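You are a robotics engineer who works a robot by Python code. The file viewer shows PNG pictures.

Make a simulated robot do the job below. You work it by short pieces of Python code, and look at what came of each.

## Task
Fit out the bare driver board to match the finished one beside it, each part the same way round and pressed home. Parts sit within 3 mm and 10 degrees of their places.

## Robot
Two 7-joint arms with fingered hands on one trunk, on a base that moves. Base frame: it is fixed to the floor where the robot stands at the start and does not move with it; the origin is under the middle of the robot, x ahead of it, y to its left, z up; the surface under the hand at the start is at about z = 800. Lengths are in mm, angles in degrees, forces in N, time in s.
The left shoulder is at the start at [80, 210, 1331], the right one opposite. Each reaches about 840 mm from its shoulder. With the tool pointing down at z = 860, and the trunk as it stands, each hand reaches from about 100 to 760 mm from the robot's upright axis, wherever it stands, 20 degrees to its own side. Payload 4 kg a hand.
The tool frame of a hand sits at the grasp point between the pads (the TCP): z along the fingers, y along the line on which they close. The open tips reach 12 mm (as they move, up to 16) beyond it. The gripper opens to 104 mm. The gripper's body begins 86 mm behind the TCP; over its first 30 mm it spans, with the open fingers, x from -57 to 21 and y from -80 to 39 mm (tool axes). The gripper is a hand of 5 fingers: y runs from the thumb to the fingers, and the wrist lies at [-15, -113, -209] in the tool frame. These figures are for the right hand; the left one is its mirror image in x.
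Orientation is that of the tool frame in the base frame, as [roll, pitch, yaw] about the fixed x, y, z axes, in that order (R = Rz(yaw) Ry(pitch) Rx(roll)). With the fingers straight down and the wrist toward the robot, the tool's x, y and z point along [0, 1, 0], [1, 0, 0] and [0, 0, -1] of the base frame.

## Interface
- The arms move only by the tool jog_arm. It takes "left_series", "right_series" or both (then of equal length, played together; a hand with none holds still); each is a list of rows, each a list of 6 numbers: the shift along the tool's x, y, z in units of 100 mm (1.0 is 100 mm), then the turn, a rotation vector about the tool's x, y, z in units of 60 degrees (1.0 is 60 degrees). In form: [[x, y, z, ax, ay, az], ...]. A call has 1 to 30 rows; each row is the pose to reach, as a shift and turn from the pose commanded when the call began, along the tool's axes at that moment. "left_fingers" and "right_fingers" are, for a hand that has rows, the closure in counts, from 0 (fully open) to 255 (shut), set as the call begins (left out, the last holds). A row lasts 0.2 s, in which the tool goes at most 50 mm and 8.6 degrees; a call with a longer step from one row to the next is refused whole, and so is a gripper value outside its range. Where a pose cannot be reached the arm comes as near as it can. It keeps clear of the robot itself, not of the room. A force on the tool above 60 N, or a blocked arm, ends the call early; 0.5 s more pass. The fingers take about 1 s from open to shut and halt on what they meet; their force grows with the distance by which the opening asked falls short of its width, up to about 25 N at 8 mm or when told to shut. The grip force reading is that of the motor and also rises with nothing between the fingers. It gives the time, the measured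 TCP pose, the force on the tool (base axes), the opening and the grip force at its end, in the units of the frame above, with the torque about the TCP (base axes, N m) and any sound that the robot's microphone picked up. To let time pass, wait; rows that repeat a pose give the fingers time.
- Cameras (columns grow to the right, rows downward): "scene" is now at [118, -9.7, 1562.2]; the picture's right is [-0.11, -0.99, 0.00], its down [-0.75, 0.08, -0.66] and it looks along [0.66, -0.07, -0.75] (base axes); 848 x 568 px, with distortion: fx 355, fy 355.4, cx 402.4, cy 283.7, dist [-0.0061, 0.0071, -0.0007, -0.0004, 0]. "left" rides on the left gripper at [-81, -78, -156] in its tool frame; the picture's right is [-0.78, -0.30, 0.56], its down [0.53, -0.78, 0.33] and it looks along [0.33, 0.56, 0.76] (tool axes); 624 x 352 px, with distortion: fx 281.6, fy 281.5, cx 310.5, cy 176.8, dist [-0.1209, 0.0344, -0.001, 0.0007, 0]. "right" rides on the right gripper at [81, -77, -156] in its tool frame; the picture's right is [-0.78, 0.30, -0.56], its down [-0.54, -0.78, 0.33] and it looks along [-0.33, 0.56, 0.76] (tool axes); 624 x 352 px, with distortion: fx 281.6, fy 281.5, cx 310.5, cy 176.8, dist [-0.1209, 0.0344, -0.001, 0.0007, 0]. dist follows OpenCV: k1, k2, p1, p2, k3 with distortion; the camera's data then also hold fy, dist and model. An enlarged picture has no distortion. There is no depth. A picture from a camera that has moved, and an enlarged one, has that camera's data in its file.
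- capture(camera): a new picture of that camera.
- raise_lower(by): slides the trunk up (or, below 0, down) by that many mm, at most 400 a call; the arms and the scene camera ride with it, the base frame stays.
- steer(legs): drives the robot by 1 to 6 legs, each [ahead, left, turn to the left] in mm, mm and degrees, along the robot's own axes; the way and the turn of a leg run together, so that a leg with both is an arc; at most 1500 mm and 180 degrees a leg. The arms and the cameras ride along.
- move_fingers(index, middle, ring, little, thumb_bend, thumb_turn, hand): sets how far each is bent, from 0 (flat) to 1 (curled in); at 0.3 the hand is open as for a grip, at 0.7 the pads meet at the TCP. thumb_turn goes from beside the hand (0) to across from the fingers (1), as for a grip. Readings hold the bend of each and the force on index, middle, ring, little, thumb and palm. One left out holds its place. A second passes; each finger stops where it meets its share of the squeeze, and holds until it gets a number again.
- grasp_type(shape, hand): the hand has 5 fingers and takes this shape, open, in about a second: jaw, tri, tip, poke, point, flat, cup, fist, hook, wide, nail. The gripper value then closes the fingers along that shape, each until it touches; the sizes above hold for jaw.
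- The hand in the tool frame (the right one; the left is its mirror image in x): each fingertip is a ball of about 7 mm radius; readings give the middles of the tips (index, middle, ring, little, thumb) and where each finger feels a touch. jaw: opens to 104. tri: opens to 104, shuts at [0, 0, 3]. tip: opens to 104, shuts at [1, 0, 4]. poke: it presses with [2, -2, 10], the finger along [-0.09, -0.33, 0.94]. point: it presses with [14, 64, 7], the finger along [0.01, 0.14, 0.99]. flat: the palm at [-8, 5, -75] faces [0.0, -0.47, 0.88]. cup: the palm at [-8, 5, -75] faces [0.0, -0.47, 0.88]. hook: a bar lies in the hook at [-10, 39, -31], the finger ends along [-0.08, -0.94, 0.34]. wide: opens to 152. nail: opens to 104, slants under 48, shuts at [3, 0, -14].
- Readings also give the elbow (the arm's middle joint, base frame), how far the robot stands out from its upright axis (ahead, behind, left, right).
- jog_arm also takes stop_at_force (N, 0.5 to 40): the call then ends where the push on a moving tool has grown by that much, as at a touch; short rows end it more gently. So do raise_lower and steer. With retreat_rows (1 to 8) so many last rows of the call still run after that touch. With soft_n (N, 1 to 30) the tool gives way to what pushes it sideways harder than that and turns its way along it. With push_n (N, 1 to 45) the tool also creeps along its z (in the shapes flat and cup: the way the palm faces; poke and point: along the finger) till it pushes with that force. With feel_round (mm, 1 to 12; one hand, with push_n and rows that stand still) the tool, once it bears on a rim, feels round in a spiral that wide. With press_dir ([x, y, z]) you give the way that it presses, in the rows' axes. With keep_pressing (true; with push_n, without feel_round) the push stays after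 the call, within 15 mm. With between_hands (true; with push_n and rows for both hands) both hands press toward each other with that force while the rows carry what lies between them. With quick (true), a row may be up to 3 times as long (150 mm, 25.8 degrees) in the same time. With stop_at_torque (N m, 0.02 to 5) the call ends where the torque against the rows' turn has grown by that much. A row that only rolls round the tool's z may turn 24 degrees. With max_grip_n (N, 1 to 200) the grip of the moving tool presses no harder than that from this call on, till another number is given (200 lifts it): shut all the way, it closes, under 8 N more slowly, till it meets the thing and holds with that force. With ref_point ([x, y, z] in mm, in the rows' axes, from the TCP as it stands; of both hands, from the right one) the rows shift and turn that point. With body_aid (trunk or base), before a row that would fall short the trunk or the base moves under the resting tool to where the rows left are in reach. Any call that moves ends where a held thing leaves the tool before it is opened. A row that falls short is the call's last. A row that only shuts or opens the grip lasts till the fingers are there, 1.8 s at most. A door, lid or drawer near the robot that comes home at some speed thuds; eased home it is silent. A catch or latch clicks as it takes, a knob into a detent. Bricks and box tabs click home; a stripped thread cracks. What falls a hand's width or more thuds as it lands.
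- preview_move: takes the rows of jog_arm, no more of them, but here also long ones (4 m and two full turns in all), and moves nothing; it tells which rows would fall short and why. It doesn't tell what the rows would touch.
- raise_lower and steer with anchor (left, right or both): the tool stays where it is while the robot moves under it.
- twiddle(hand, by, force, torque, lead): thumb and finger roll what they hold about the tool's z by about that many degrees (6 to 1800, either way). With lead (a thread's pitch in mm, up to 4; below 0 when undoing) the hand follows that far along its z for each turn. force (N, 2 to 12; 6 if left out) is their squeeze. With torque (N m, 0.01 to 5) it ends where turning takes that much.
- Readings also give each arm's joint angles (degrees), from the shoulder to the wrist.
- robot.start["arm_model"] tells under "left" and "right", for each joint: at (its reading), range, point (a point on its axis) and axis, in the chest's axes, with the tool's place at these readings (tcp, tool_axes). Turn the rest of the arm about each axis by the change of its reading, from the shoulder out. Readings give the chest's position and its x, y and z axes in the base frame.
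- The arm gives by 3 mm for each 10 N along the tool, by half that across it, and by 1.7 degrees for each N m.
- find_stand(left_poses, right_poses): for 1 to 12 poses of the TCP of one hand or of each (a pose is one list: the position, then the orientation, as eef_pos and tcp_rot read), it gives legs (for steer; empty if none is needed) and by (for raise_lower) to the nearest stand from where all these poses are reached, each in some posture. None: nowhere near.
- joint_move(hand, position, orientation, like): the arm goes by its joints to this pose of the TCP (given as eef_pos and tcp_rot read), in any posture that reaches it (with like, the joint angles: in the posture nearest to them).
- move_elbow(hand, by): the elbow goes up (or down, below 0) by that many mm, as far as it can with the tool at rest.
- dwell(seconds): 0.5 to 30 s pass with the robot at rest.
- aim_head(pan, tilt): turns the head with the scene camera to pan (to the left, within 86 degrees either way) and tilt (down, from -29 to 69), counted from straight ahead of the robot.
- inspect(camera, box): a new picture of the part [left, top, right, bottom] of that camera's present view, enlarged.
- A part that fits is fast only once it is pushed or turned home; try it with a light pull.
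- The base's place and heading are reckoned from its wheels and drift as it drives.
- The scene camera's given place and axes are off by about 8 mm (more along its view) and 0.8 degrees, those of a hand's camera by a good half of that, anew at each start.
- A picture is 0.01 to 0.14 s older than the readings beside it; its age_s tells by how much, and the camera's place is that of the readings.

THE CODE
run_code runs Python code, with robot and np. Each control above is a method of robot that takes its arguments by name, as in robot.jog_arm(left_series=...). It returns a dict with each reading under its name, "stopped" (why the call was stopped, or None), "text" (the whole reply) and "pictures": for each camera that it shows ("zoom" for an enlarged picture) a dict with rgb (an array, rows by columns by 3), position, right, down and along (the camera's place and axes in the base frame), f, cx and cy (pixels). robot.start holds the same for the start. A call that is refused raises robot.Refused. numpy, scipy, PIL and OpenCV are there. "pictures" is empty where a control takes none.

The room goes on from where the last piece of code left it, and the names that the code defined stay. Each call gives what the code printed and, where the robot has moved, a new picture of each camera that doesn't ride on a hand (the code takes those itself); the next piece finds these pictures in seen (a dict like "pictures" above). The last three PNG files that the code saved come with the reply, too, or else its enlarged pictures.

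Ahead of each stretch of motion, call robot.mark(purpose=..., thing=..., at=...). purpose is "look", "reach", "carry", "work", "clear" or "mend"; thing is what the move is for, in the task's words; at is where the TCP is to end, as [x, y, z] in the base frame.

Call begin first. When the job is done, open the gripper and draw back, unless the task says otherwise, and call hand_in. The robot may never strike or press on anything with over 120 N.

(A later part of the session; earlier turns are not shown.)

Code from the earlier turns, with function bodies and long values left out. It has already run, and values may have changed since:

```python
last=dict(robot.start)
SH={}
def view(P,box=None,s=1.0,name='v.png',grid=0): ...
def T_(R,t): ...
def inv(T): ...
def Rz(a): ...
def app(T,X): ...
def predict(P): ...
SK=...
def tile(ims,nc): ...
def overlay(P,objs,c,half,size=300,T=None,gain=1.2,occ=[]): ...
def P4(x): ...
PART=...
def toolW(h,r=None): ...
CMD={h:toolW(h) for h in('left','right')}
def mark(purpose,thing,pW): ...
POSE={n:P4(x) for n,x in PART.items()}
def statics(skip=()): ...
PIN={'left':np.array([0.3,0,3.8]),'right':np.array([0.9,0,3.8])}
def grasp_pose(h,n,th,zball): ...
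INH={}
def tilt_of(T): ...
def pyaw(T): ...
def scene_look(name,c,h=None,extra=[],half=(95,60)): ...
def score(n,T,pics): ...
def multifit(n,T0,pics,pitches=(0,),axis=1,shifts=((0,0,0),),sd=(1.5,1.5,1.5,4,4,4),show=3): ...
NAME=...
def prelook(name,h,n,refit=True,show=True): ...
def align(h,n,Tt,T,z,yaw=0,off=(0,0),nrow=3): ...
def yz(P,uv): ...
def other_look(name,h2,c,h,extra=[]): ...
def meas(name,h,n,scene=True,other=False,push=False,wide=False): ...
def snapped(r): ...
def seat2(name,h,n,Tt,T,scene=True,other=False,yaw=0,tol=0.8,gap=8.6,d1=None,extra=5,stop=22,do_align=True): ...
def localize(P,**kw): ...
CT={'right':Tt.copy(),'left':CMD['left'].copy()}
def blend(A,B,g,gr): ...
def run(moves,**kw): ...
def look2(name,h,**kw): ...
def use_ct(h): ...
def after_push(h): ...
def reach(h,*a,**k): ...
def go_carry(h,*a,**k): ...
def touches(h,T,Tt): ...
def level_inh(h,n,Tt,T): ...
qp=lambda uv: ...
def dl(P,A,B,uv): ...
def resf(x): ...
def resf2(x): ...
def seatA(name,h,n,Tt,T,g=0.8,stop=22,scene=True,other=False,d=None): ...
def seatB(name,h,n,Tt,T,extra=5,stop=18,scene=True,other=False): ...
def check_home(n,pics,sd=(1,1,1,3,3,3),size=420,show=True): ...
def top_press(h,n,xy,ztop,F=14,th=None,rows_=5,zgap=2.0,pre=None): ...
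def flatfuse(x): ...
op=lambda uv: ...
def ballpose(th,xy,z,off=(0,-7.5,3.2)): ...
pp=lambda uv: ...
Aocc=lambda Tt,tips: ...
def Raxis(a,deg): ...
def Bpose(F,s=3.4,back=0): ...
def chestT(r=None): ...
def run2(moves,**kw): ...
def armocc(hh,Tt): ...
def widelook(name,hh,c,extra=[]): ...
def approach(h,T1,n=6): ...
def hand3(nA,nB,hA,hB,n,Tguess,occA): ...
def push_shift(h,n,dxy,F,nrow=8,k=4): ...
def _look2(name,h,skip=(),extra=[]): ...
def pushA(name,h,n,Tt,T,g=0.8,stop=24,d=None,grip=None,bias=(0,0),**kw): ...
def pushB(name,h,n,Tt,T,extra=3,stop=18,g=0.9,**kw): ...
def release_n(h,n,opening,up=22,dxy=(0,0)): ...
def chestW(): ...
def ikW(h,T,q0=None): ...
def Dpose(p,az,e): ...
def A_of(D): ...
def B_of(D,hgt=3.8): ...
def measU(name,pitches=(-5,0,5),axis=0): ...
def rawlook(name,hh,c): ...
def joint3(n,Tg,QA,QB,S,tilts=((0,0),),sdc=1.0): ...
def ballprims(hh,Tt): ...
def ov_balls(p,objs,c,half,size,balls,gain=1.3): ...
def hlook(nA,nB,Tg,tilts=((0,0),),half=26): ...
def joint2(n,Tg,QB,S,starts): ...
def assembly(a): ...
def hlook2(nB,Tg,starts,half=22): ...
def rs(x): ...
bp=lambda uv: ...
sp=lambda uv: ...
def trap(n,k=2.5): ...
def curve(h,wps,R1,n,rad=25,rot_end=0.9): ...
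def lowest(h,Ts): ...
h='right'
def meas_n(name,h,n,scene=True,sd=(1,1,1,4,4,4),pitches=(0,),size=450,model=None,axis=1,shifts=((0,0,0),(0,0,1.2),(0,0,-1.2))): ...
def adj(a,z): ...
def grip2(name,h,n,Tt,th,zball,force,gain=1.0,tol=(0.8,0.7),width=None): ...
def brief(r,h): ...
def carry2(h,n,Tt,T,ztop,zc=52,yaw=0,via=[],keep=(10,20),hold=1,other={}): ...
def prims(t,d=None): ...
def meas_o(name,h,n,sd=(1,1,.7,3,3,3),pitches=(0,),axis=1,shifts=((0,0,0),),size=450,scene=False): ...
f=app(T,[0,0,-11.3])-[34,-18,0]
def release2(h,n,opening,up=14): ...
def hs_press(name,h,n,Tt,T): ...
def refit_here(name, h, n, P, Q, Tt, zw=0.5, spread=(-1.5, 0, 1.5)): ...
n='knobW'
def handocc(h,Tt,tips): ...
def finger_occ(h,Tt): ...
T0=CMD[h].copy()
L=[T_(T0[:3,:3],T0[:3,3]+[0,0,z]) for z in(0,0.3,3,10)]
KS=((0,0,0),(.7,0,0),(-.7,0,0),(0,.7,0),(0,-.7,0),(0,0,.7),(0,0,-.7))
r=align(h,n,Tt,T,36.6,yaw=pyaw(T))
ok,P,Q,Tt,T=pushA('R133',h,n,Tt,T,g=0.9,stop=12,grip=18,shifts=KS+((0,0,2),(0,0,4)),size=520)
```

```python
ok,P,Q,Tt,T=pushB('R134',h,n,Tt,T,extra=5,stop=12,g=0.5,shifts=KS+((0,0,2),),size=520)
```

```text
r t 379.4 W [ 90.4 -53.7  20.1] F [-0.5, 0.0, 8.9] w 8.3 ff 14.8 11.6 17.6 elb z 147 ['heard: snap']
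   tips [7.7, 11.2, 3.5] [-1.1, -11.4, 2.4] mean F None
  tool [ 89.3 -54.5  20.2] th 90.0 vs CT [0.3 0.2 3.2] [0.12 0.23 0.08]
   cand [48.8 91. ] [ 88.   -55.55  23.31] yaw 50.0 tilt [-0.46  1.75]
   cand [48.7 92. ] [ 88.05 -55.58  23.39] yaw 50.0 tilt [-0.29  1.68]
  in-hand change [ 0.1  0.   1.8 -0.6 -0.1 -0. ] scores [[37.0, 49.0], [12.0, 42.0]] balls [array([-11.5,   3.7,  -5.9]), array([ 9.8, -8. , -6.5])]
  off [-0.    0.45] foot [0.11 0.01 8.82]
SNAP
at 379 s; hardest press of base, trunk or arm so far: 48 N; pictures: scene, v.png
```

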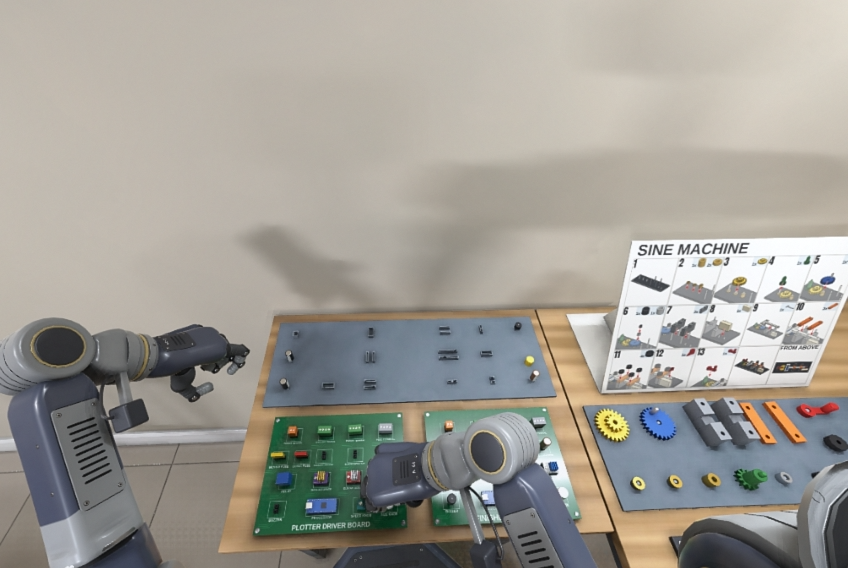

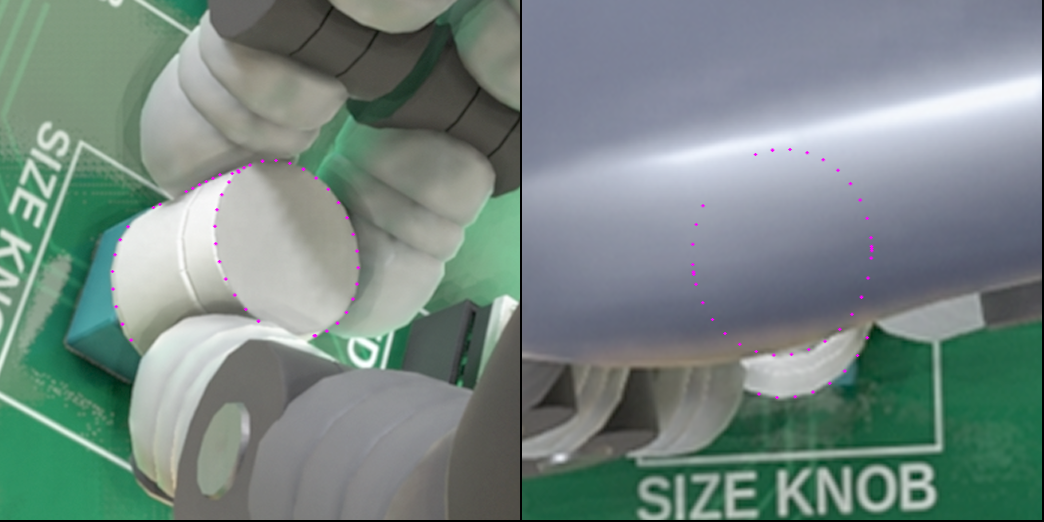

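```python
r=release2(h,n,24,up=16)
n='knobY'; G=grasp_pose(h,n,45,5); print('wrist',app(G,[-15,-113,-209]).round(),ikW('right',G))
r=reach(h,n,45,7.0,26,zc=58)
P,Q,Tt=prelook('R135',h,n,show=False); Q,Tt=refit_here('R135',h,n,P,Q,Tt,spread=(-1,0,1))
```

```text
r t 380.7 W [ 89.7 -54.3  35.4] F [0.1, -0.6, 0.5] w 23.6 ff 0.0 0.0 0.0 elb z 146 
wrist [470. 113. 218.] ([32, 16, 2, 88, 35, -92, -70], np.float64(0.0), 23, [328.0, -136.0, 126.0], [470.0, 113.0, 218.0])
r t 384.8 W [379.2 183.6  11.4] F [0.4, -0.1, -0.5] w 26.1 ff 0.0 0.1 0.0 elb z 128 
  tool [379.2 182.3  10.5] th 45.5 vs CT [-0.4  0.1 -0. ] [-0.11 -0.04  0.54]
  refit d [ 0.01 -0.04 -0.  ] inl 0.82 n 72
  pinch centre in part [-0.42  0.17 -1.6 ] tips [9.6, 19.6, 3.6] [0.3, -20.9, 3.7]
 refit knobY ((np.float64(52.2941184148022), np.int64(73)), array([378.43, 183.3 ,   8.58,  -0.  ]))
  dz 0.23 pinch centre in part [-0.41 -0.   -1.37]
at 385 s; hardest press of base, trunk or arm so far: 48 N; pictures: scene, t.png, v.png
```

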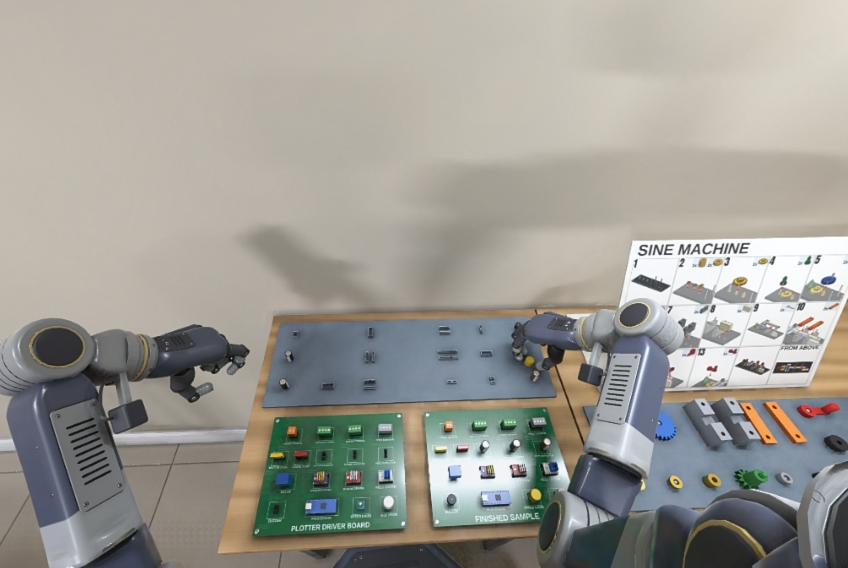

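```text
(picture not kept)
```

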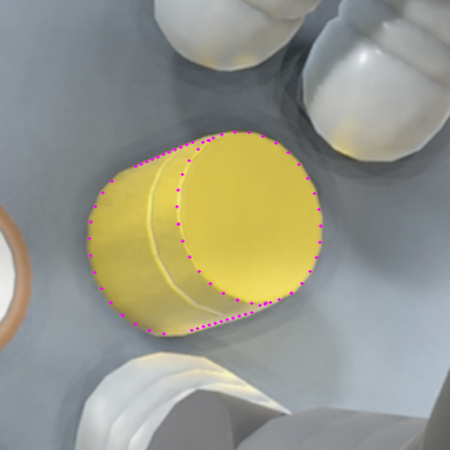

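```python
PIN['right']=np.array([0,0.8,3.5])
P,Q,Tt,T=grip2('R136',h,n,Tt,45,3.9,11,tol=(1.3,1.0)); print(last['right_fingertips'],last['right_finger forces'])
assert min(last['right_finger forces'][i] for i in(0,1,4))>0.6
T[:3,:3]=Rz(PART[n][3]); INH[h]=inv(Tt)@T; use_ct(h); T0=CMD[h].copy(); POSE[n]=None
L=[T_(T0[:3,:3],T0[:3,3]+[0,0,z]) for z in(0.3,3,10)]; mark('carry',NAME[n],L[-1][:3,3])
r=run2({h:(L,None)}); print(r['right_finger forces'])
assert not r['stopped'] and r['right_finger forces'][4]>3
r=carry2(h,n,None,None,37.5,yaw=PART[n][3]+45,zc=62,keep=(25,20))
P,Q,Tt,T=meas_n('R137',h,n,sd=(1,1,.7,3,3,3),shifts=KS,size=520)
```

```text
r t 385.9 W [379.5 183.1   6.7] F [-1.4, -0.8, -0.2] w 26.1 ff 0.0 0.0 0.0 elb z 125 
  tool [379.1 182.5   7.8] th 44.7 vs CT [-0.  -0.2  0.5] [ 0.1  -0.13 -0.24]
  pinch error (tool axes) [ 0.08 -0.19 -0.4 ] F [-1.4, -0.8, -0.2]
r t 387.2 W [379.6 183.2   6.8] F [-0.1, -0.1, 0.8] w 8.1 ff 4.3 2.3 6.8 elb z 125 
  tool [379.  182.7   8. ] th 44.7 vs CT [-0.   0.   0.4] [ 0.06 -0.11 -0.13]
  moved [ 0.   0.5  0.1 -1.9 -1.7 -0. ] score [39. 49.]
   touch [[-7.7, -0.7, -4.3], [-0.9, 7.4, -4.5], [6.1, -6.8, -3.9]]
  balls [array([-12.5,  -0.3,  -4.3]), array([ 9.8, -9.3, -4.3])]
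[[8.8, 9.6, 3.9], [-8.8, 9.6, 3.6], [-24.7, -6.6, -56.9], [-36.2, -7.8, -64.4], [-0.8, -12.4, 3.0]] [4.3, 2.3, 0.0, 0.0, 6.8, 0.0]
r t 388.3 W [378.2 184.7  16.3] F [-0.4, -0.7, 0.4] w 5.6 ff 7.1 3.9 9.7 elb z 125 
[7.1, 3.9, 0.0, 0.1, 9.7, 0.0]
  rows 17 th 89.7 wrist 234 cam 181 base 111 every row is in reach
r t 392.1 W [ 46.3 -52.9  36.4] F [-0.6, 1.0, 0.4] w 5.9 ff 7.3 3.5 10.3 elb z 128 
  tool [ 45.6 -54.3  36.9] th 89.8 vs CT [-0.6  2.1  0.1] [ 0.12 -0.02  0.13]
   cand [51.3 85. ] [ 43.84 -54.36  38.24] yaw 45.1 tilt [-2.83 -1.77]
   cand [51.2 85. ] [ 43.84 -54.36  38.24] yaw 45.1 tilt [-2.85 -1.78]
  in-hand change [-0.7  0.1  0.6 -0.8 -3.2 -0. ] scores [[35.0, 42.0], [16.0, 43.0]] balls [array([-12.8,  -0.3,  -5.4]), array([ 9.7, -9.6, -5. ])]
  off [-1.16  1.64] foot [-0.45  2.09 23.76]
at 392 s; hardest press of base, trunk or arm so far: 48 N; pictures: scene, g.png, v.png
```

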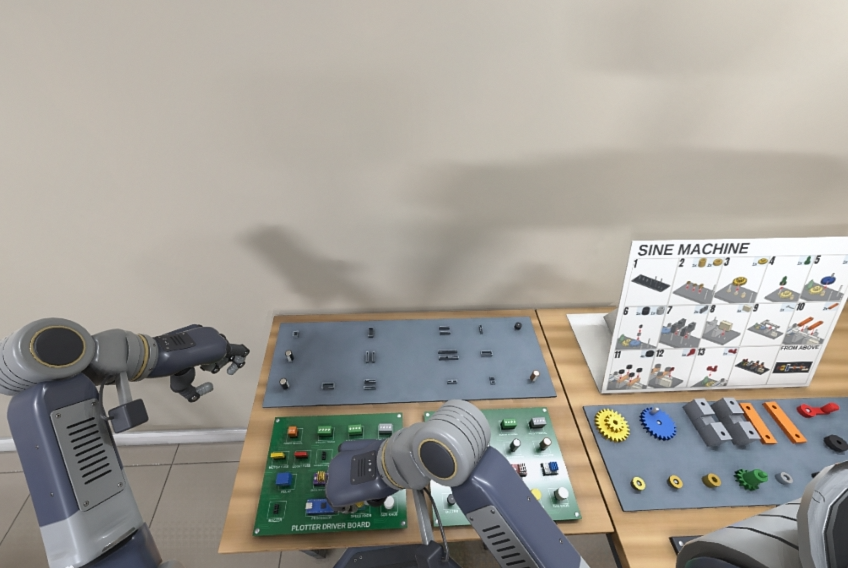

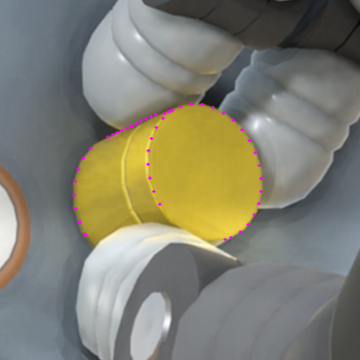

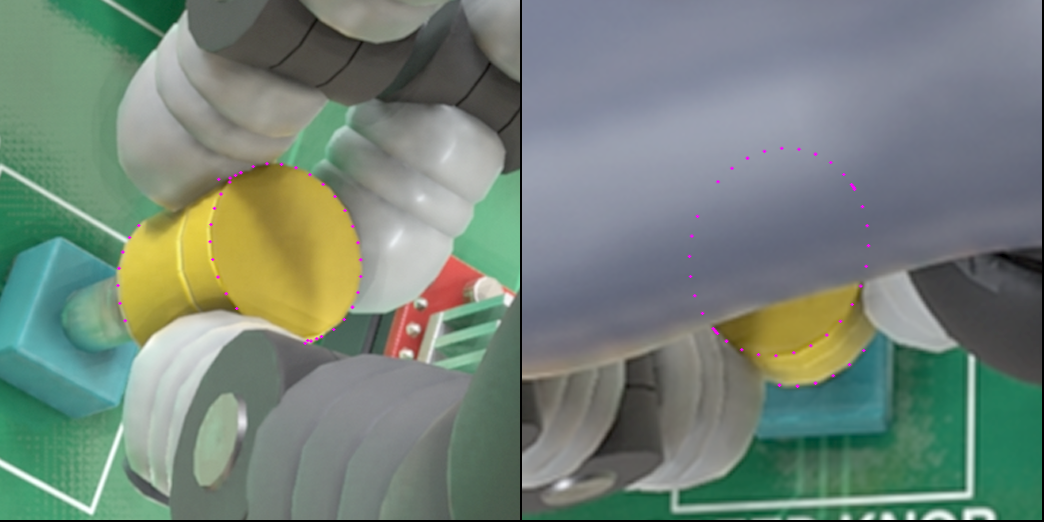

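```python
r=align(h,n,Tt,T,36.6,yaw=pyaw(T))
P,Q,Tt,T=meas_n('R138',h,n,sd=(1,1,.7,3,3,3),shifts=KS,size=520)
f=app(T,[0,0,-14.5])[:2]-SK[n]; assert np.abs(f).max()<1.2 and np.abs(tilt_of(T)).max()<2.5
ok,P,Q,Tt,T=pushA('R139',h,n,Tt,T,g=0.9,stop=12,grip=18,d=T[2,3]-23.3+4.0,shifts=KS+((0,0,2),(0,0,4)),size=520); print(last['right_finger forces'])
```

```text
r t 393.2 W [ 47.8 -56.6  35. ] F [0.8, -0.4, 1.0] w 6.2 ff 8.6 3.9 11.1 elb z 133 
  tool [ 47.3 -57.4  34.4] th 89.7 vs CT [ 0.4 -0.9 -0.7] [-0.03 -0.16 -0.01]
   cand [43.2 76. ] [ 45.79 -57.28  36.07] yaw 45.0 tilt [-0.44  0.62]
   cand [43.2 75. ] [ 45.76 -57.26  36.02] yaw 45.0 tilt [-0.46  0.63]
  in-hand change [ 0.2 -0.1  0.2 -0.6  0.2 -0. ] scores [[32.0, 39.0], [11.0, 37.0]] balls [array([-12.3,  -1.3,  -4.8]), array([10.3, -8.3, -5.4])]
  off [ 0.79 -1.28] foot [ 0.9  -1.44 21.57]
Traceback (most recent call last):
  File "code207", line 3, in <module>
    f=app(T,[0,0,-14.5])[:2]-SK[n]; assert np.abs(f).max()<1.2 and np.abs(tilt_of(T)).max()<2.5
                                           ^^^^^^^^^^^^^^^^^^^^^^^^^^^^^^^^^^^^^^^^^^^^^^^^^^^^
AssertionError
at 393 s; hardest press of base, trunk or arm so far: 48 N; pictures: scene, v.png
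```

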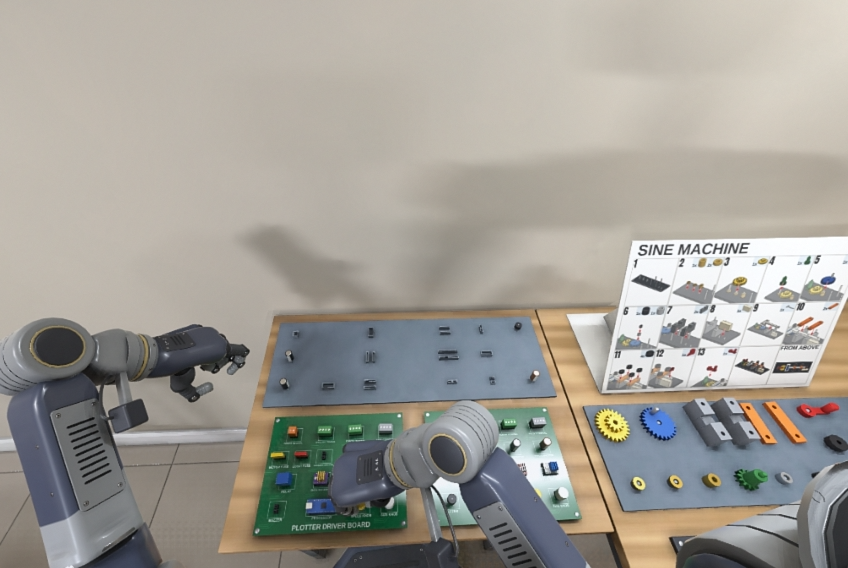

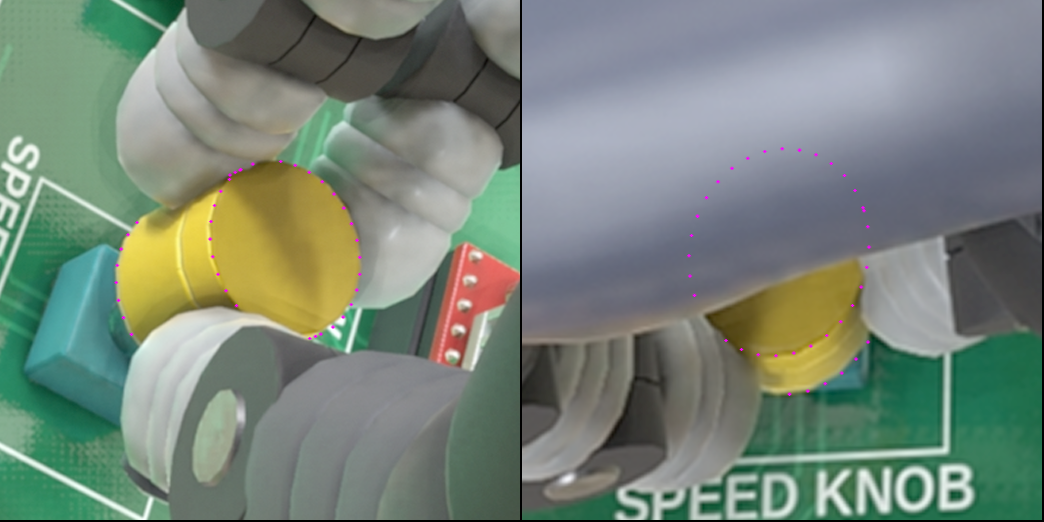

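```python
ok,P,Q,Tt,T=pushA('R139',h,n,Tt,T,g=0.7,stop=12,grip=18,d=T[2,3]-23.3+4.0,shifts=KS+((0,0,2),(0,0,4)),size=520); print(last['right_finger forces'])
```

```text
r t 395.4 W [ 46.  -54.   19.7] F [0.3, -3.1, 8.0] w 5.6 ff 12.2 8.1 19.1 elb z 134 ['heard: snap']
  tool [ 46.1 -55.6  20.7] th 89.7 vs CT [-0.5  0.7  3.1] [0.16 0.19 0.01]
   cand [49.8 82. ] [ 44.71 -55.69  23.33] yaw 45.1 tilt [-2.1   1.89]
   cand [49.7 81. ] [ 44.7  -55.69  23.31] yaw 45.1 tilt [-2.14  1.88]
  in-hand change [-0.  -0.2  1.  -2.3 -0.3 -0. ] scores [[36.0, 45.0], [14.0, 37.0]] balls [array([-12.3,  -0.9,  -5.8]), array([10.3, -7.9, -6.8])]
  off [-0.29  0.31] foot [ 0.24 -0.17  8.85]
SNAP
[12.2, 8.1, 0.0, 0.0, 19.1, 0.0]
at 395 s; hardest press of base, trunk or arm so far: 48 N; pictures: scene, v.png
```

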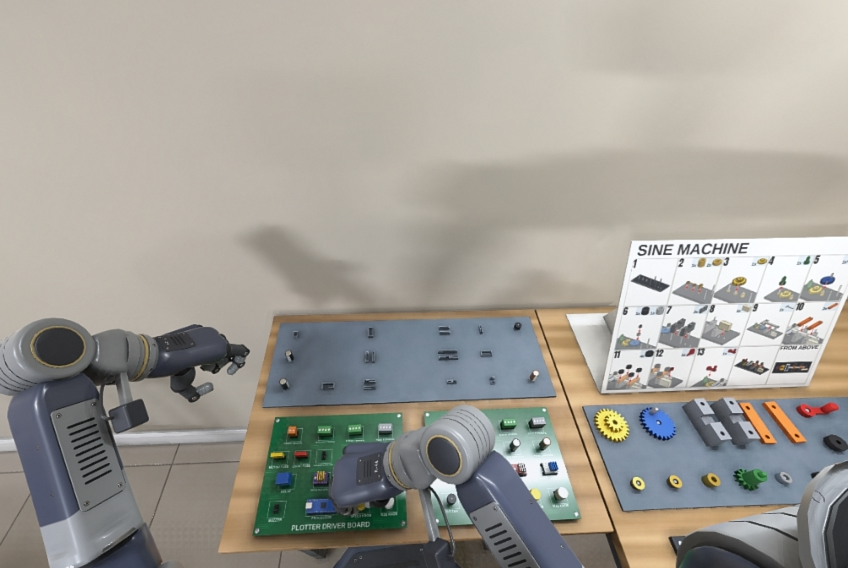

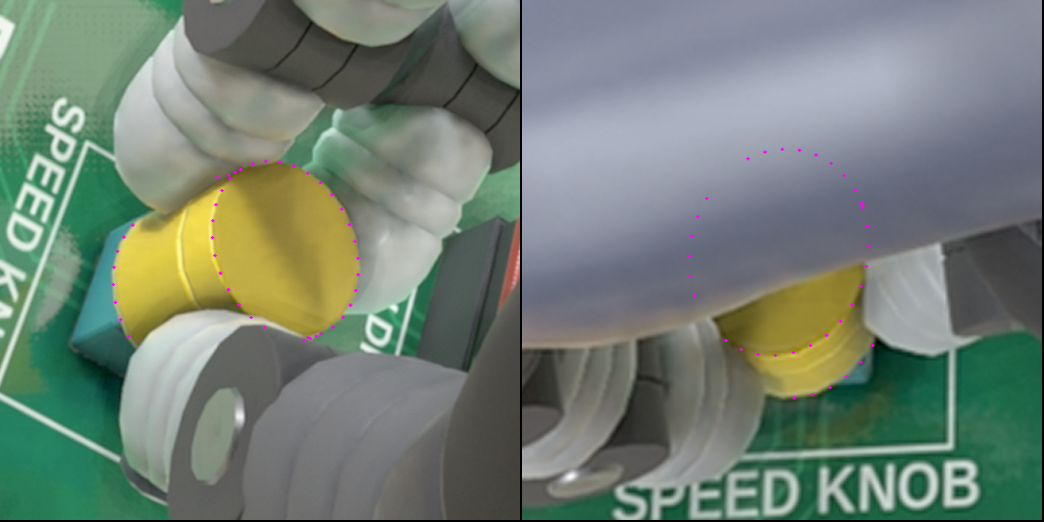

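```python
r=release2(h,n,21,up=16)
n='buzz'; print(PART[n]); G=grasp_pose(h,n,0,10); print('wrist',app(G,[-15,-113,-209]).round(),ikW('right',G))
r=reach(h,n,0,12.0,23,zc=60)
P,Q,Tt=prelook('R140',h,n,show=False); Q,Tt=refit_here('R140',h,n,P,Q,Tt,spread=(-1,0,1))
S=scene_look('SR140',np.array([40,-10,0.]),h); S['occ']=[]
for k in('knobY','knobW'): check_home(k,[S],show=False)
SS=SH['Ssample']; SS['T']=predict(SS)
view(tile([overlay(Q,[],POSE[n][:3,3]-[0,0,7],17,size=520,gain=2.0),overlay(SS,[],np.array([185,-56,13.]),17,size=520,gain=1.8)],2),name='w.png')
```

```text
r t 396.7 W [ 45.6 -56.2  38. ] F [0.3, -0.1, -0.3] w 19.4 ff 0.0 0.1 0.0 elb z 131 
[374.95 266.    12.02  90.  ]
wrist [390. 152. 222.] ([20, 17, -1, 87, 9, -69, -15], np.float64(0.0), 46, [319.0, -125.0, 128.0], [390.0, 152.0, 223.0])
r t 401.8 W [375.6 265.6  15.6] F [1.0, -0.5, 0.3] w 20.6 ff 0.0 0.1 0.1 elb z 124 
  tool [375.1 266.4  14.4] th -0.1 vs CT [ 0.2  1.2 -1.1] [ 0.05  0.35 -0.06]
  refit d [ 0.   -0.38 -0.  ] inl 0.83 n 67
  pinch centre in part [ 1.61 -0.17 -1.09] tips [7.3, 17.7, 3.4] [0.6, -20.0, 2.8]
 refit buzz ((np.float64(46.69455240463468), np.int64(73)), array([374.94, 265.62,  12.02,  90.  ]))
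  dz 0.45 pinch centre in part [ 1.38  0.05 -0.64]
  home check knobY [ 0.03  0.19  0.02 -0.77 -0.48  0.  ] [[51.0, 73.0]]
  home check knobW [ 0.16  0.25 -0.02 -0.71  0.41  0.  ] [[60.0, 73.0]]
at 402 s; hardest press of base, trunk or arm so far: 48 N; pictures: scene, t.png, v.png, w.png
```

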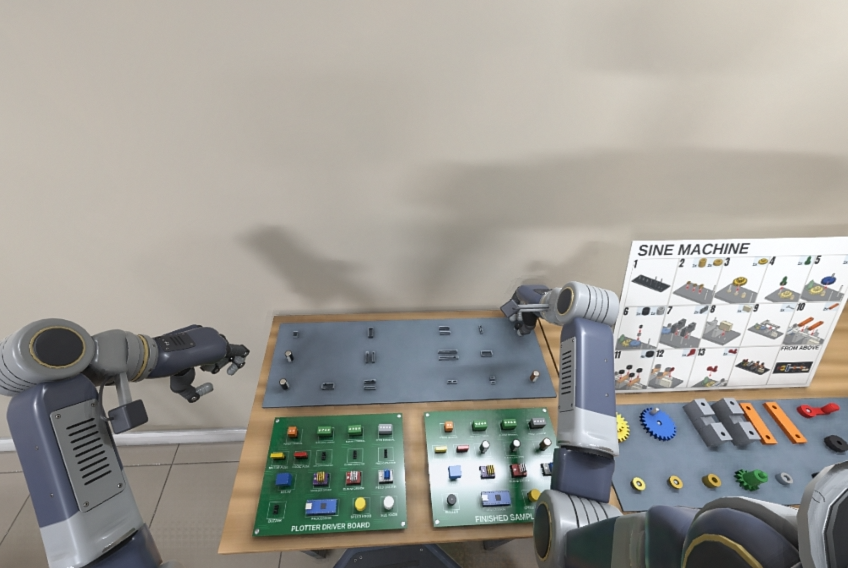

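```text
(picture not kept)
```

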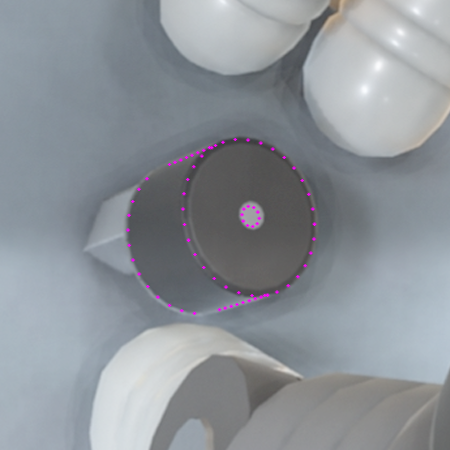

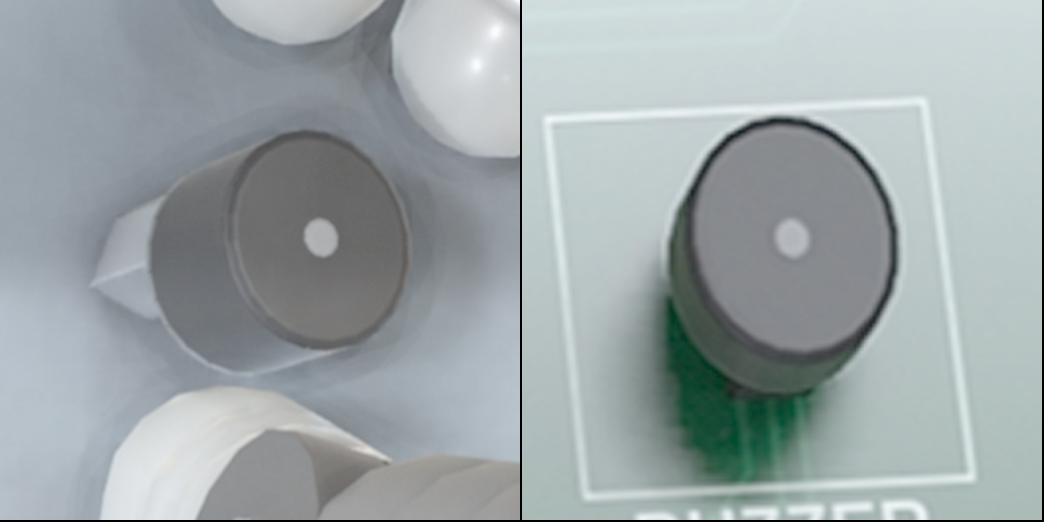

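```python
PART[n][2]=12.7; POSE[n]=P4(PART[n]); Q,Tt=refit_here('R140',h,n,P,Q,Tt,zw=0,spread=(0,))
PIN['right']=np.array([-0.3,0.8,3.5])
P,Q,Tt,T=grip2('R141',h,n,Tt,0,8.4,10,tol=(1.0,1.0)); print(last['right_fingertips'],last['right_finger forces'])
```

```text
refit buzz ((np.float64(48.8350684451016), np.int64(73)), array([374.62, 265.28,  12.7 ,  90.  ]))
  dz 0.00 pinch centre in part [ 1.72 -0.27 -1.32]
r t 402.5 W [375.2 264.7  12. ] F [-0.6, -0.8, 0.5] w 20.6 ff 0.0 0.1 0.0 elb z 127 
  tool [373.6 264.6  11.3] th -0.1 vs CT [-0.8  0.2 -0.6] [ 0.03 -0.13 -0.12]
  pinch error (tool axes) [0.73 0.08 0.57] F [-0.6, -0.8, 0.5]
r t 403.6 W [375.2 264.8  11.9] F [0.7, -0.8, 0.1] w 4.0 ff 3.3 4.4 6.8 elb z 127 
  tool [373.4 264.7  11.2] th -0.1 vs CT [-0.7  0.3 -0.5] [ 0.   -0.06 -0.08]
  moved [ 0.3 -0.1  0.   1.   0.2  0. ] score [31. 49.]
   touch [[2.9, 6.8, -5.8], [5.0, -4.5, -5.4], [-6.8, 0.4, -4.1]]
  balls [array([ 7.3, 10.3, -5.8]), array([-12.1,   1.2,  -4. ])]
[[9.1, 8.1, 4.1], [-7.6, 10.2, 4.4], [-25.6, -7.3, -57.9], [-35.7, -7.9, -64.1], [-0.1, -11.2, 2.4]] [3.3, 4.4, 0.1, 0.1, 6.8, 0.0]
at 404 s; hardest press of base, trunk or arm so far: 48 N; pictures: scene, v.png, g.png
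```

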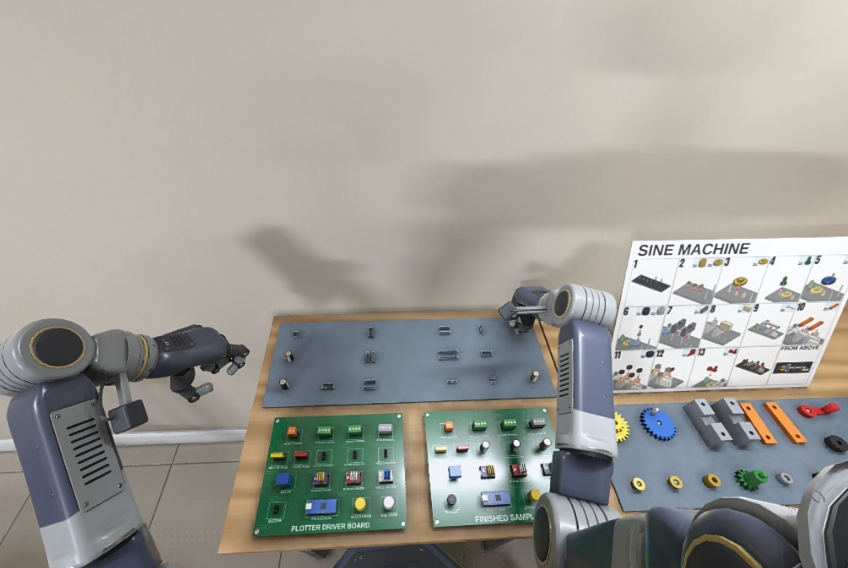

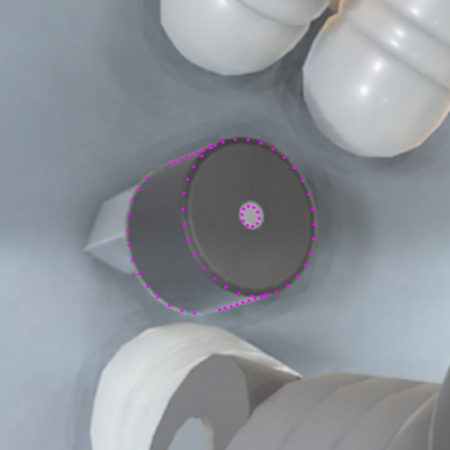

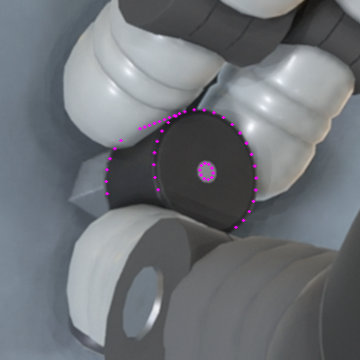

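```python
T[:3,:3]=Rz(90); INH[h]=inv(Tt)@T; use_ct(h); T0=CMD[h].copy(); POSE[n]=None
L=[T_(T0[:3,:3],T0[:3,3]+[0,0,z]) for z in(1,5,12)]; mark('carry',NAME[n],L[-1][:3,3])
r=run2({h:(L,None)}); print(r['right_finger forces'])
assert not r['stopped'] and r['right_finger forces'][4]>3
r=carry2(h,n,None,None,30.5,yaw=180,zc=62,keep=(70,25))
P,Q,Tt,T=meas_o('R142',h,n,sd=(1,1,.7,3,3,3),shifts=KS,size=500,scene=True)
print([(nm,T_x[:3,3],[(p[1].round(1),p[2].round(1)) for p in pr]) for T_x,pr,nm in statics(()) if nm in('s_buzz','s_capA')])
```

```text
r t 404.7 W [375.3 264.7  22.6] F [0.3, 0.8, -0.2] w 4.5 ff 2.9 3.1 6.2 elb z 128 
[2.9, 3.1, 0.0, 0.1, 6.2, 0.0]
  rows 23 th 89.9 wrist 238 cam 185 base 115 every row is in reach
r t 409.7 W [-82.9 -58.4  28.3] F [0.0, -0.5, 0.4] w 5.3 ff 5.1 5.0 6.5 elb z 123 
  tool [-82.7 -59.4  28.9] th 90.1 vs CT [ 1.4 -2.1 -0.1] [0.22 0.06 0.18]
   not in view 642.7468541114521 176.13669689356166
   cand [36.7 59. ] [-83.73 -58.67  31.62] yaw -179.8 tilt [ 0.62 -2.73]
  in-hand change [ 0.1  0.6  1.2 -2.5 -0.6 -0. ] scores [[34.0, 52.0], [2.0, 7.0]] balls [array([ 6.4,  8.8, -6.1]), array([-12.1,   2.1,  -6.1])]
  off [ 1.27 -2.67] foot [ 1.09 -1.86 14.74]
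[('s_capA', array([-20.,  18.,   0.]), [(array([-2.5, -6. ,  0.2]), array([ 2.5, -1. ,  8.2])), (array([-2.5,  1. ,  0.2]), array([2.5, 6. , 8.2]))]), ('s_buzz', array([-85., -56.,   0.]), [(array([-2.5, -6. ,  0.2]), array([ 2.5, -1. ,  8.2])), (array([-2.5,  1. ,  0.2]), array([2.5, 6. , 8.2]))])]
at 410 s; hardest press of base, trunk or arm so far: 48 N; pictures: scene, v.png
```

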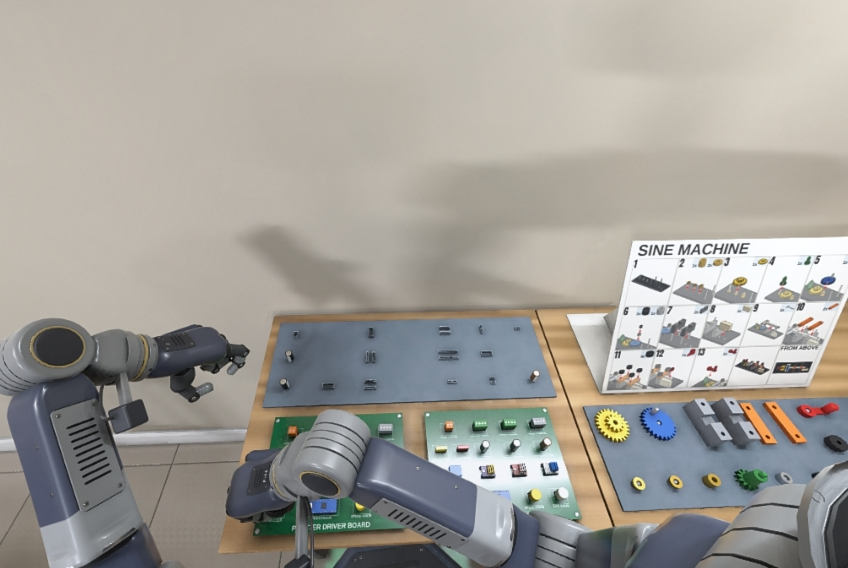

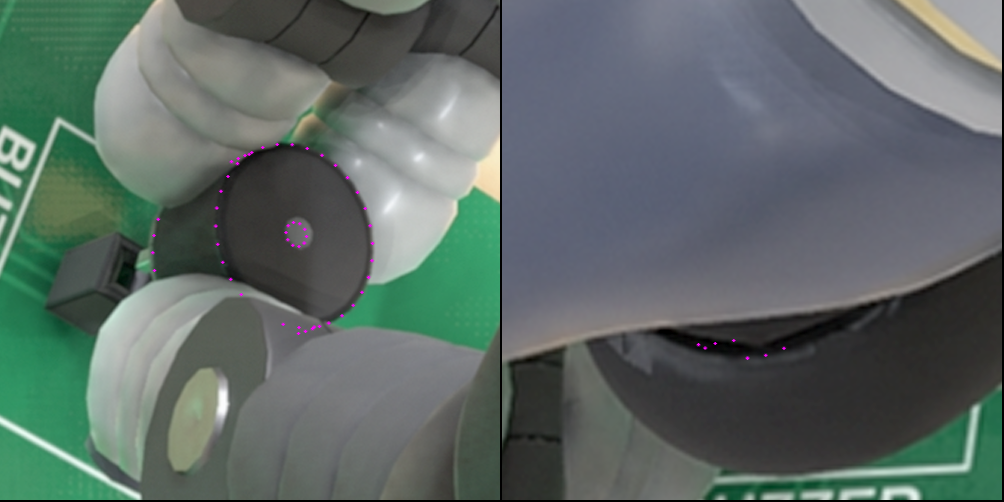

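```python
print(Tt[:3,3], T[:3,3], pyaw(T))
```

```text
[-82.75 -59.42  28.91] [-83.73 -58.67  31.62] -179.80916502294514
at 410 s; hardest press of base, trunk or arm so far: 48 N; pictures: none, as the robot has not moved
```

```python
print(prims('buzz'))
print(CT[h][:3,3], CMD[h][:3,3], toolW(h)[:3,3], last[h+'_force'])
view(overlay(Q,[(T,prims('buzz'))],T[:3,3]-[0,0,12],24,size=800,gain=1.5,occ=Q['occ']))
```

```text
[('cyl', array([0, 0]), (-9.44, 0, 6.86), 'tvb'), ('cyl', array([0, 0]), (0, 0.1, 0.9), 't')]
[-83.02 -59.01  28.92] [-84.13 -57.37  28.97] [-82.87 -58.41  28.31] [0.0, -0.5, 0.4]
at 410 s; hardest press of base, trunk or arm so far: 48 N; pictures: v.png
```

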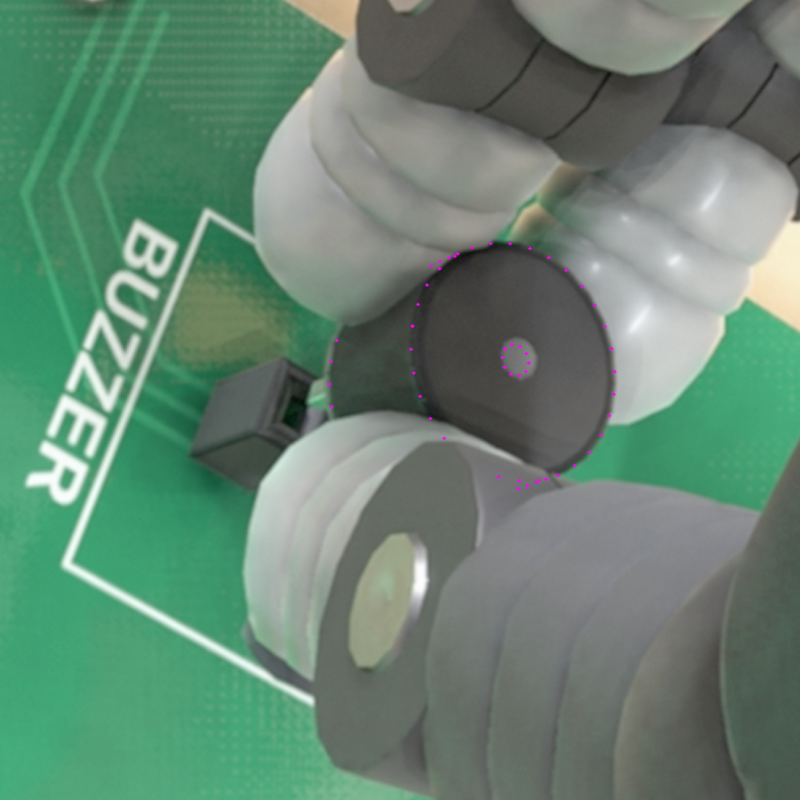

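```python
T0=Tt@INH[h]
print('T0',T0[:3,3],tilt_of(T0),'T',T[:3,3],tilt_of(T))
pin=[('cyl',np.array([0,3.5]),(-16.9,-9.44,0.5),'vb'),('cyl',np.array([0,-3.5]),(-16.9,-9.44,0.5),'vb')]
c=np.array([-85,-59.5,11.])
view(tile([overlay(Q,[(TT,prims('buzz')+pin)],c,9,size=600,gain=1.6) for TT in (T,T0)],2))
```

```text
T0 [-83.62 -58.06  30.45] [ 0.06 -0.22] T [-83.73 -58.67  31.62] [ 0.62 -2.73]
at 410 s; hardest press of base, trunk or arm so far: 48 N; pictures: v.png
```

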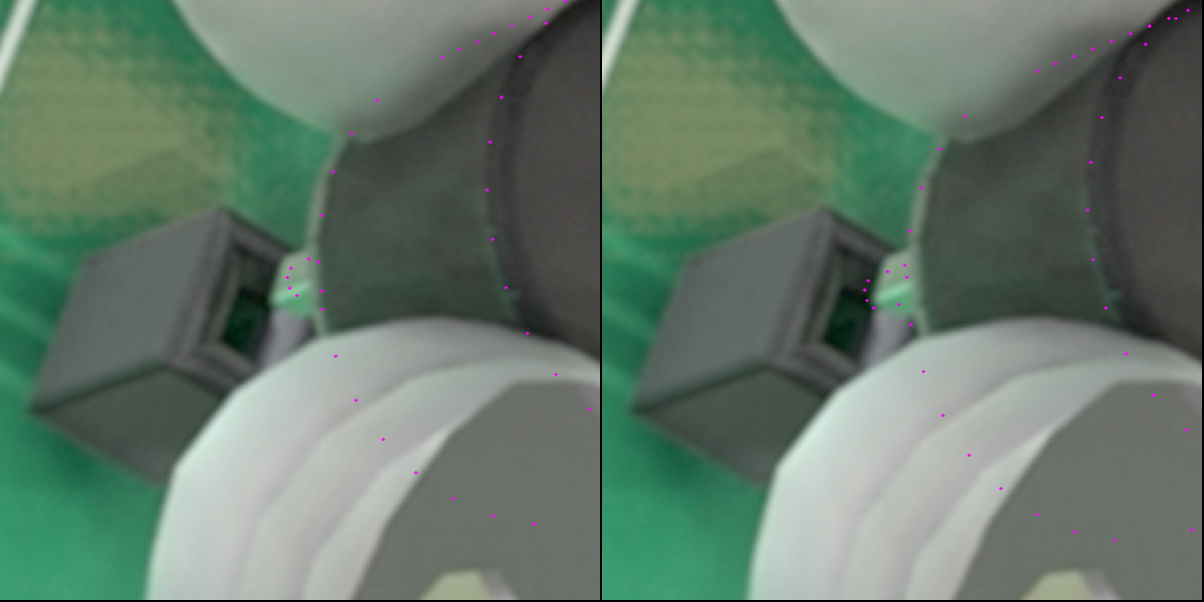

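```python
T=multifit('buzz',T0,[Q],pitches=(0,),shifts=((0,0,0),),sd=(1,1,.2,2,2,2),show=2)
print(score('buzz',T,[Q]), 'foot',app(T,[0,0,-16.9]))
Tm=blend(T0,T,.6,.5); print(Tm[:3,3],tilt_of(Tm),app(Tm,[0,0,-16.9]))
r=align(h,n,Tt,Tm,28.0,yaw=180)
P,Q,Tt,T=meas_n('R143',h,n,scene=False,sd=(1,1,.3,2,2,2),shifts=((0,0,0),),size=700)
```

```text
cand [32.6 50. ] [-84.31 -58.08  30.52] yaw -179.8 tilt [ 1.21 -2.65]
(np.float64(32.63268294266982), np.int64(50)) foot [-84.66 -57.3   13.64]
[-84.03 -58.07  30.49] [ 0.63 -1.43] [-84.22 -57.65  13.6 ]
r t 410.8 W [-84.5 -55.4  27.1] F [-0.4, 0.0, 0.2] w 5.3 ff 4.1 4.8 6.1 elb z 123 
  tool [-84.1 -56.3  26.6] th 89.7 vs CT [-0.1  0.7  0.1] [ 0.13 -0.23 -0.1 ]
   cand [26.7 35. ] [-85.51 -54.47  28.22] yaw 179.8 tilt [-0.76 -0.2 ]
  in-hand change [ 0.1 -0.4  0.1 -0.2  0.5 -0. ] scores [[27.0, 35.0]] balls [array([ 6. ,  9.7, -5.2]), array([-12.1,   1.9,  -4.5])]
  off [-0.51  1.53] foot [-0.29  1.58 11.32]
at 411 s; hardest press of base, trunk or arm so far: 48 N; pictures: scene, v.png
```

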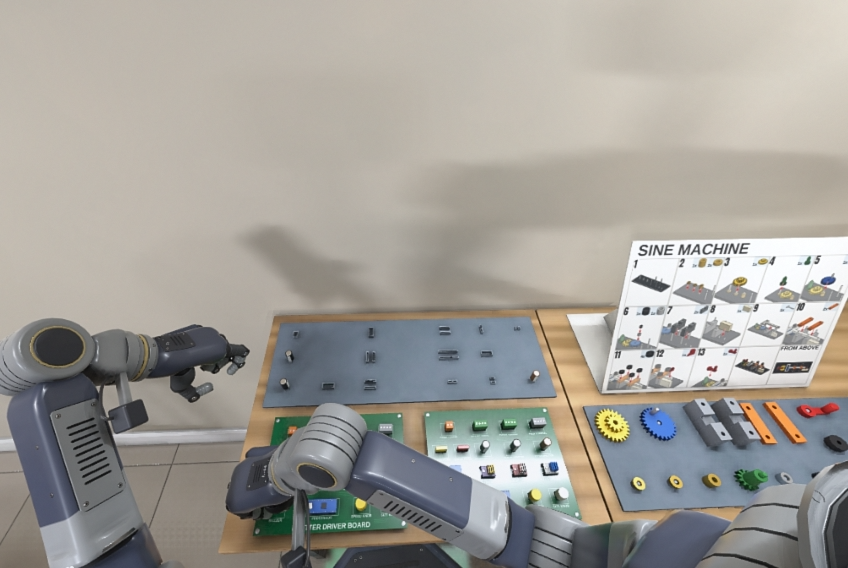

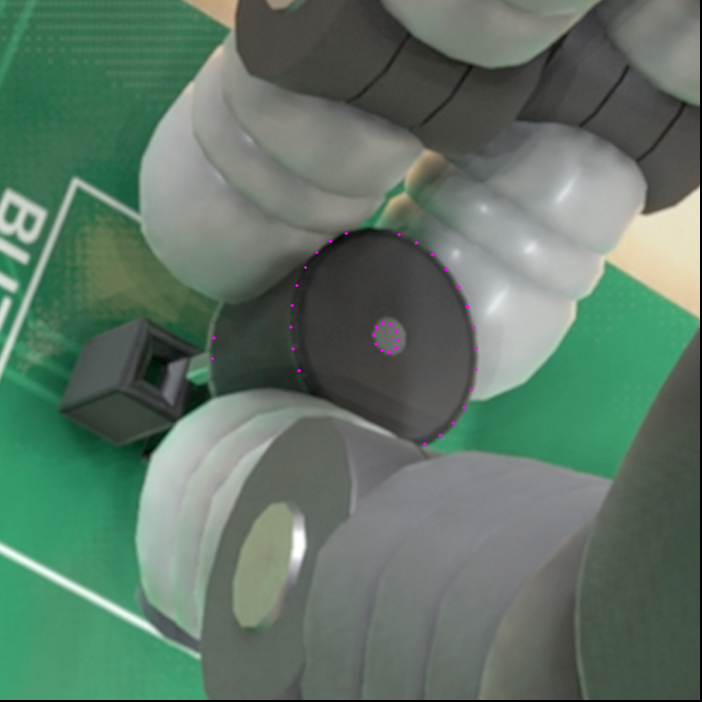

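```python
ok,P,Q,Tt,T=pushA('R144',h,n,Tt,T,g=0.8,stop=6,d=4.5,grip=18,scene=False,sd=(1,1,.4,2,2,2),shifts=((0,0,0),),size=700)
```

```text
r t 412.1 W [-85.1 -57.4  24. ] F [-1.1, -1.2, 2.5] w 4.1 ff 7.5 10.8 15.8 elb z 123 
  tool [-84.5 -58.2  23.5] th 89.7 vs CT [-0.6 -0.7  1.4] [ 0.01  0.02 -0.02]
   cand [20.9 32. ] [-86.23 -56.6   25.18] yaw 179.7 tilt [-1.72 -0.48]
  in-hand change [ 0.3  0.2  0.  -0.3  1.   0. ] scores [[21.0, 32.0]] balls [array([ 4.1, 11.4, -5.7]), array([-11.2,   2.4,  -6. ])]
  off [-1.23 -0.6 ] foot [-0.73 -0.46  8.29]
no snap
at 412 s; hardest press of base, trunk or arm so far: 48 N; pictures: scene, v.png
```

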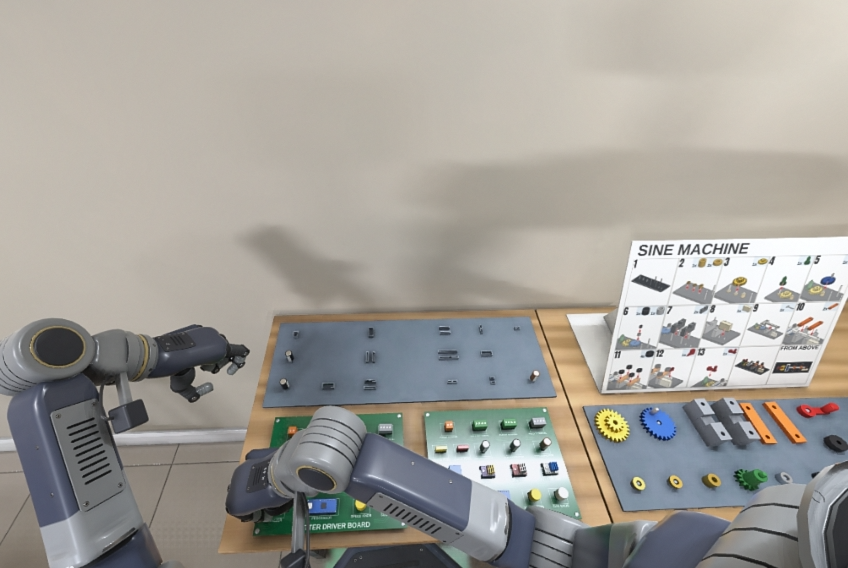

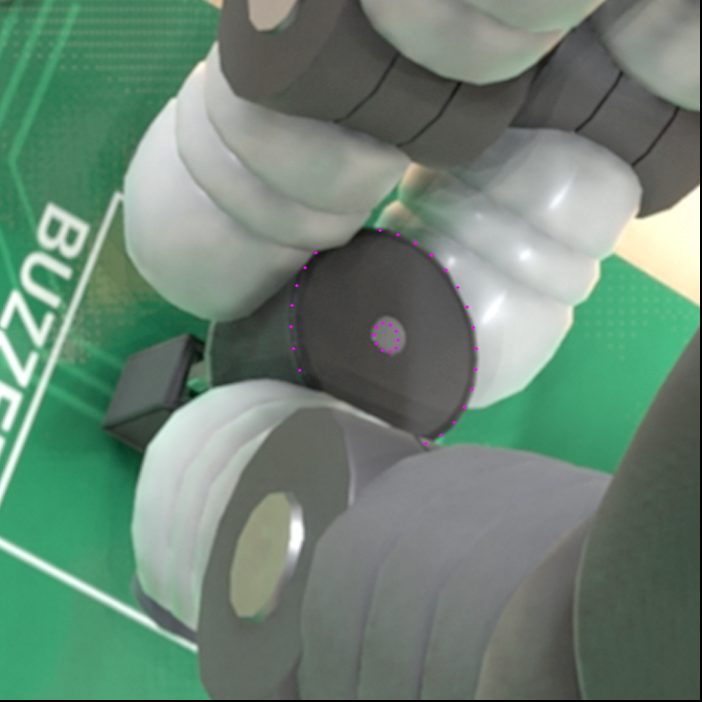

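```python
ok,P,Q,Tt,T=pushB('R145',h,n,Tt,T,extra=4,stop=13,g=0.8,scene=False,sd=(1,1,1,2,2,2),size=700)
```

```text
r t 413.7 W [-83.7 -56.1  14.9] F [-0.2, -1.5, 6.8] w 5.0 ff 8.4 13.9 18.7 elb z 124 ['heard: snap']
   tips [10.7, 6.2, 4.4] [0.3, -8.8, 2.4] mean F None
  tool [-83.5 -57.2  15.8] th 89.6 vs CT [-0.6 -0.1  3.7] [ 0.12  0.25 -0.04]
   cand [22. 34.] [-85.87 -56.03  18.95] yaw 179.7 tilt [-2.89  0.15]
   cand [21.3 33. ] [-86.2  -55.68  18.29] yaw 179.7 tilt [-2.71 -0.08]
  in-hand change [0.6 0.4 1.5 0.7 1.4 0. ] scores [[22.0, 34.0]] balls [array([ 4.1, 11.9, -7.3]), array([-11. ,   1.5,  -6. ])]
  off [-0.87 -0.03] foot [-0.02 -0.07  2.08]
SNAP
at 414 s; hardest press of base, trunk or arm so far: 48 N; pictures: scene, v.png
```

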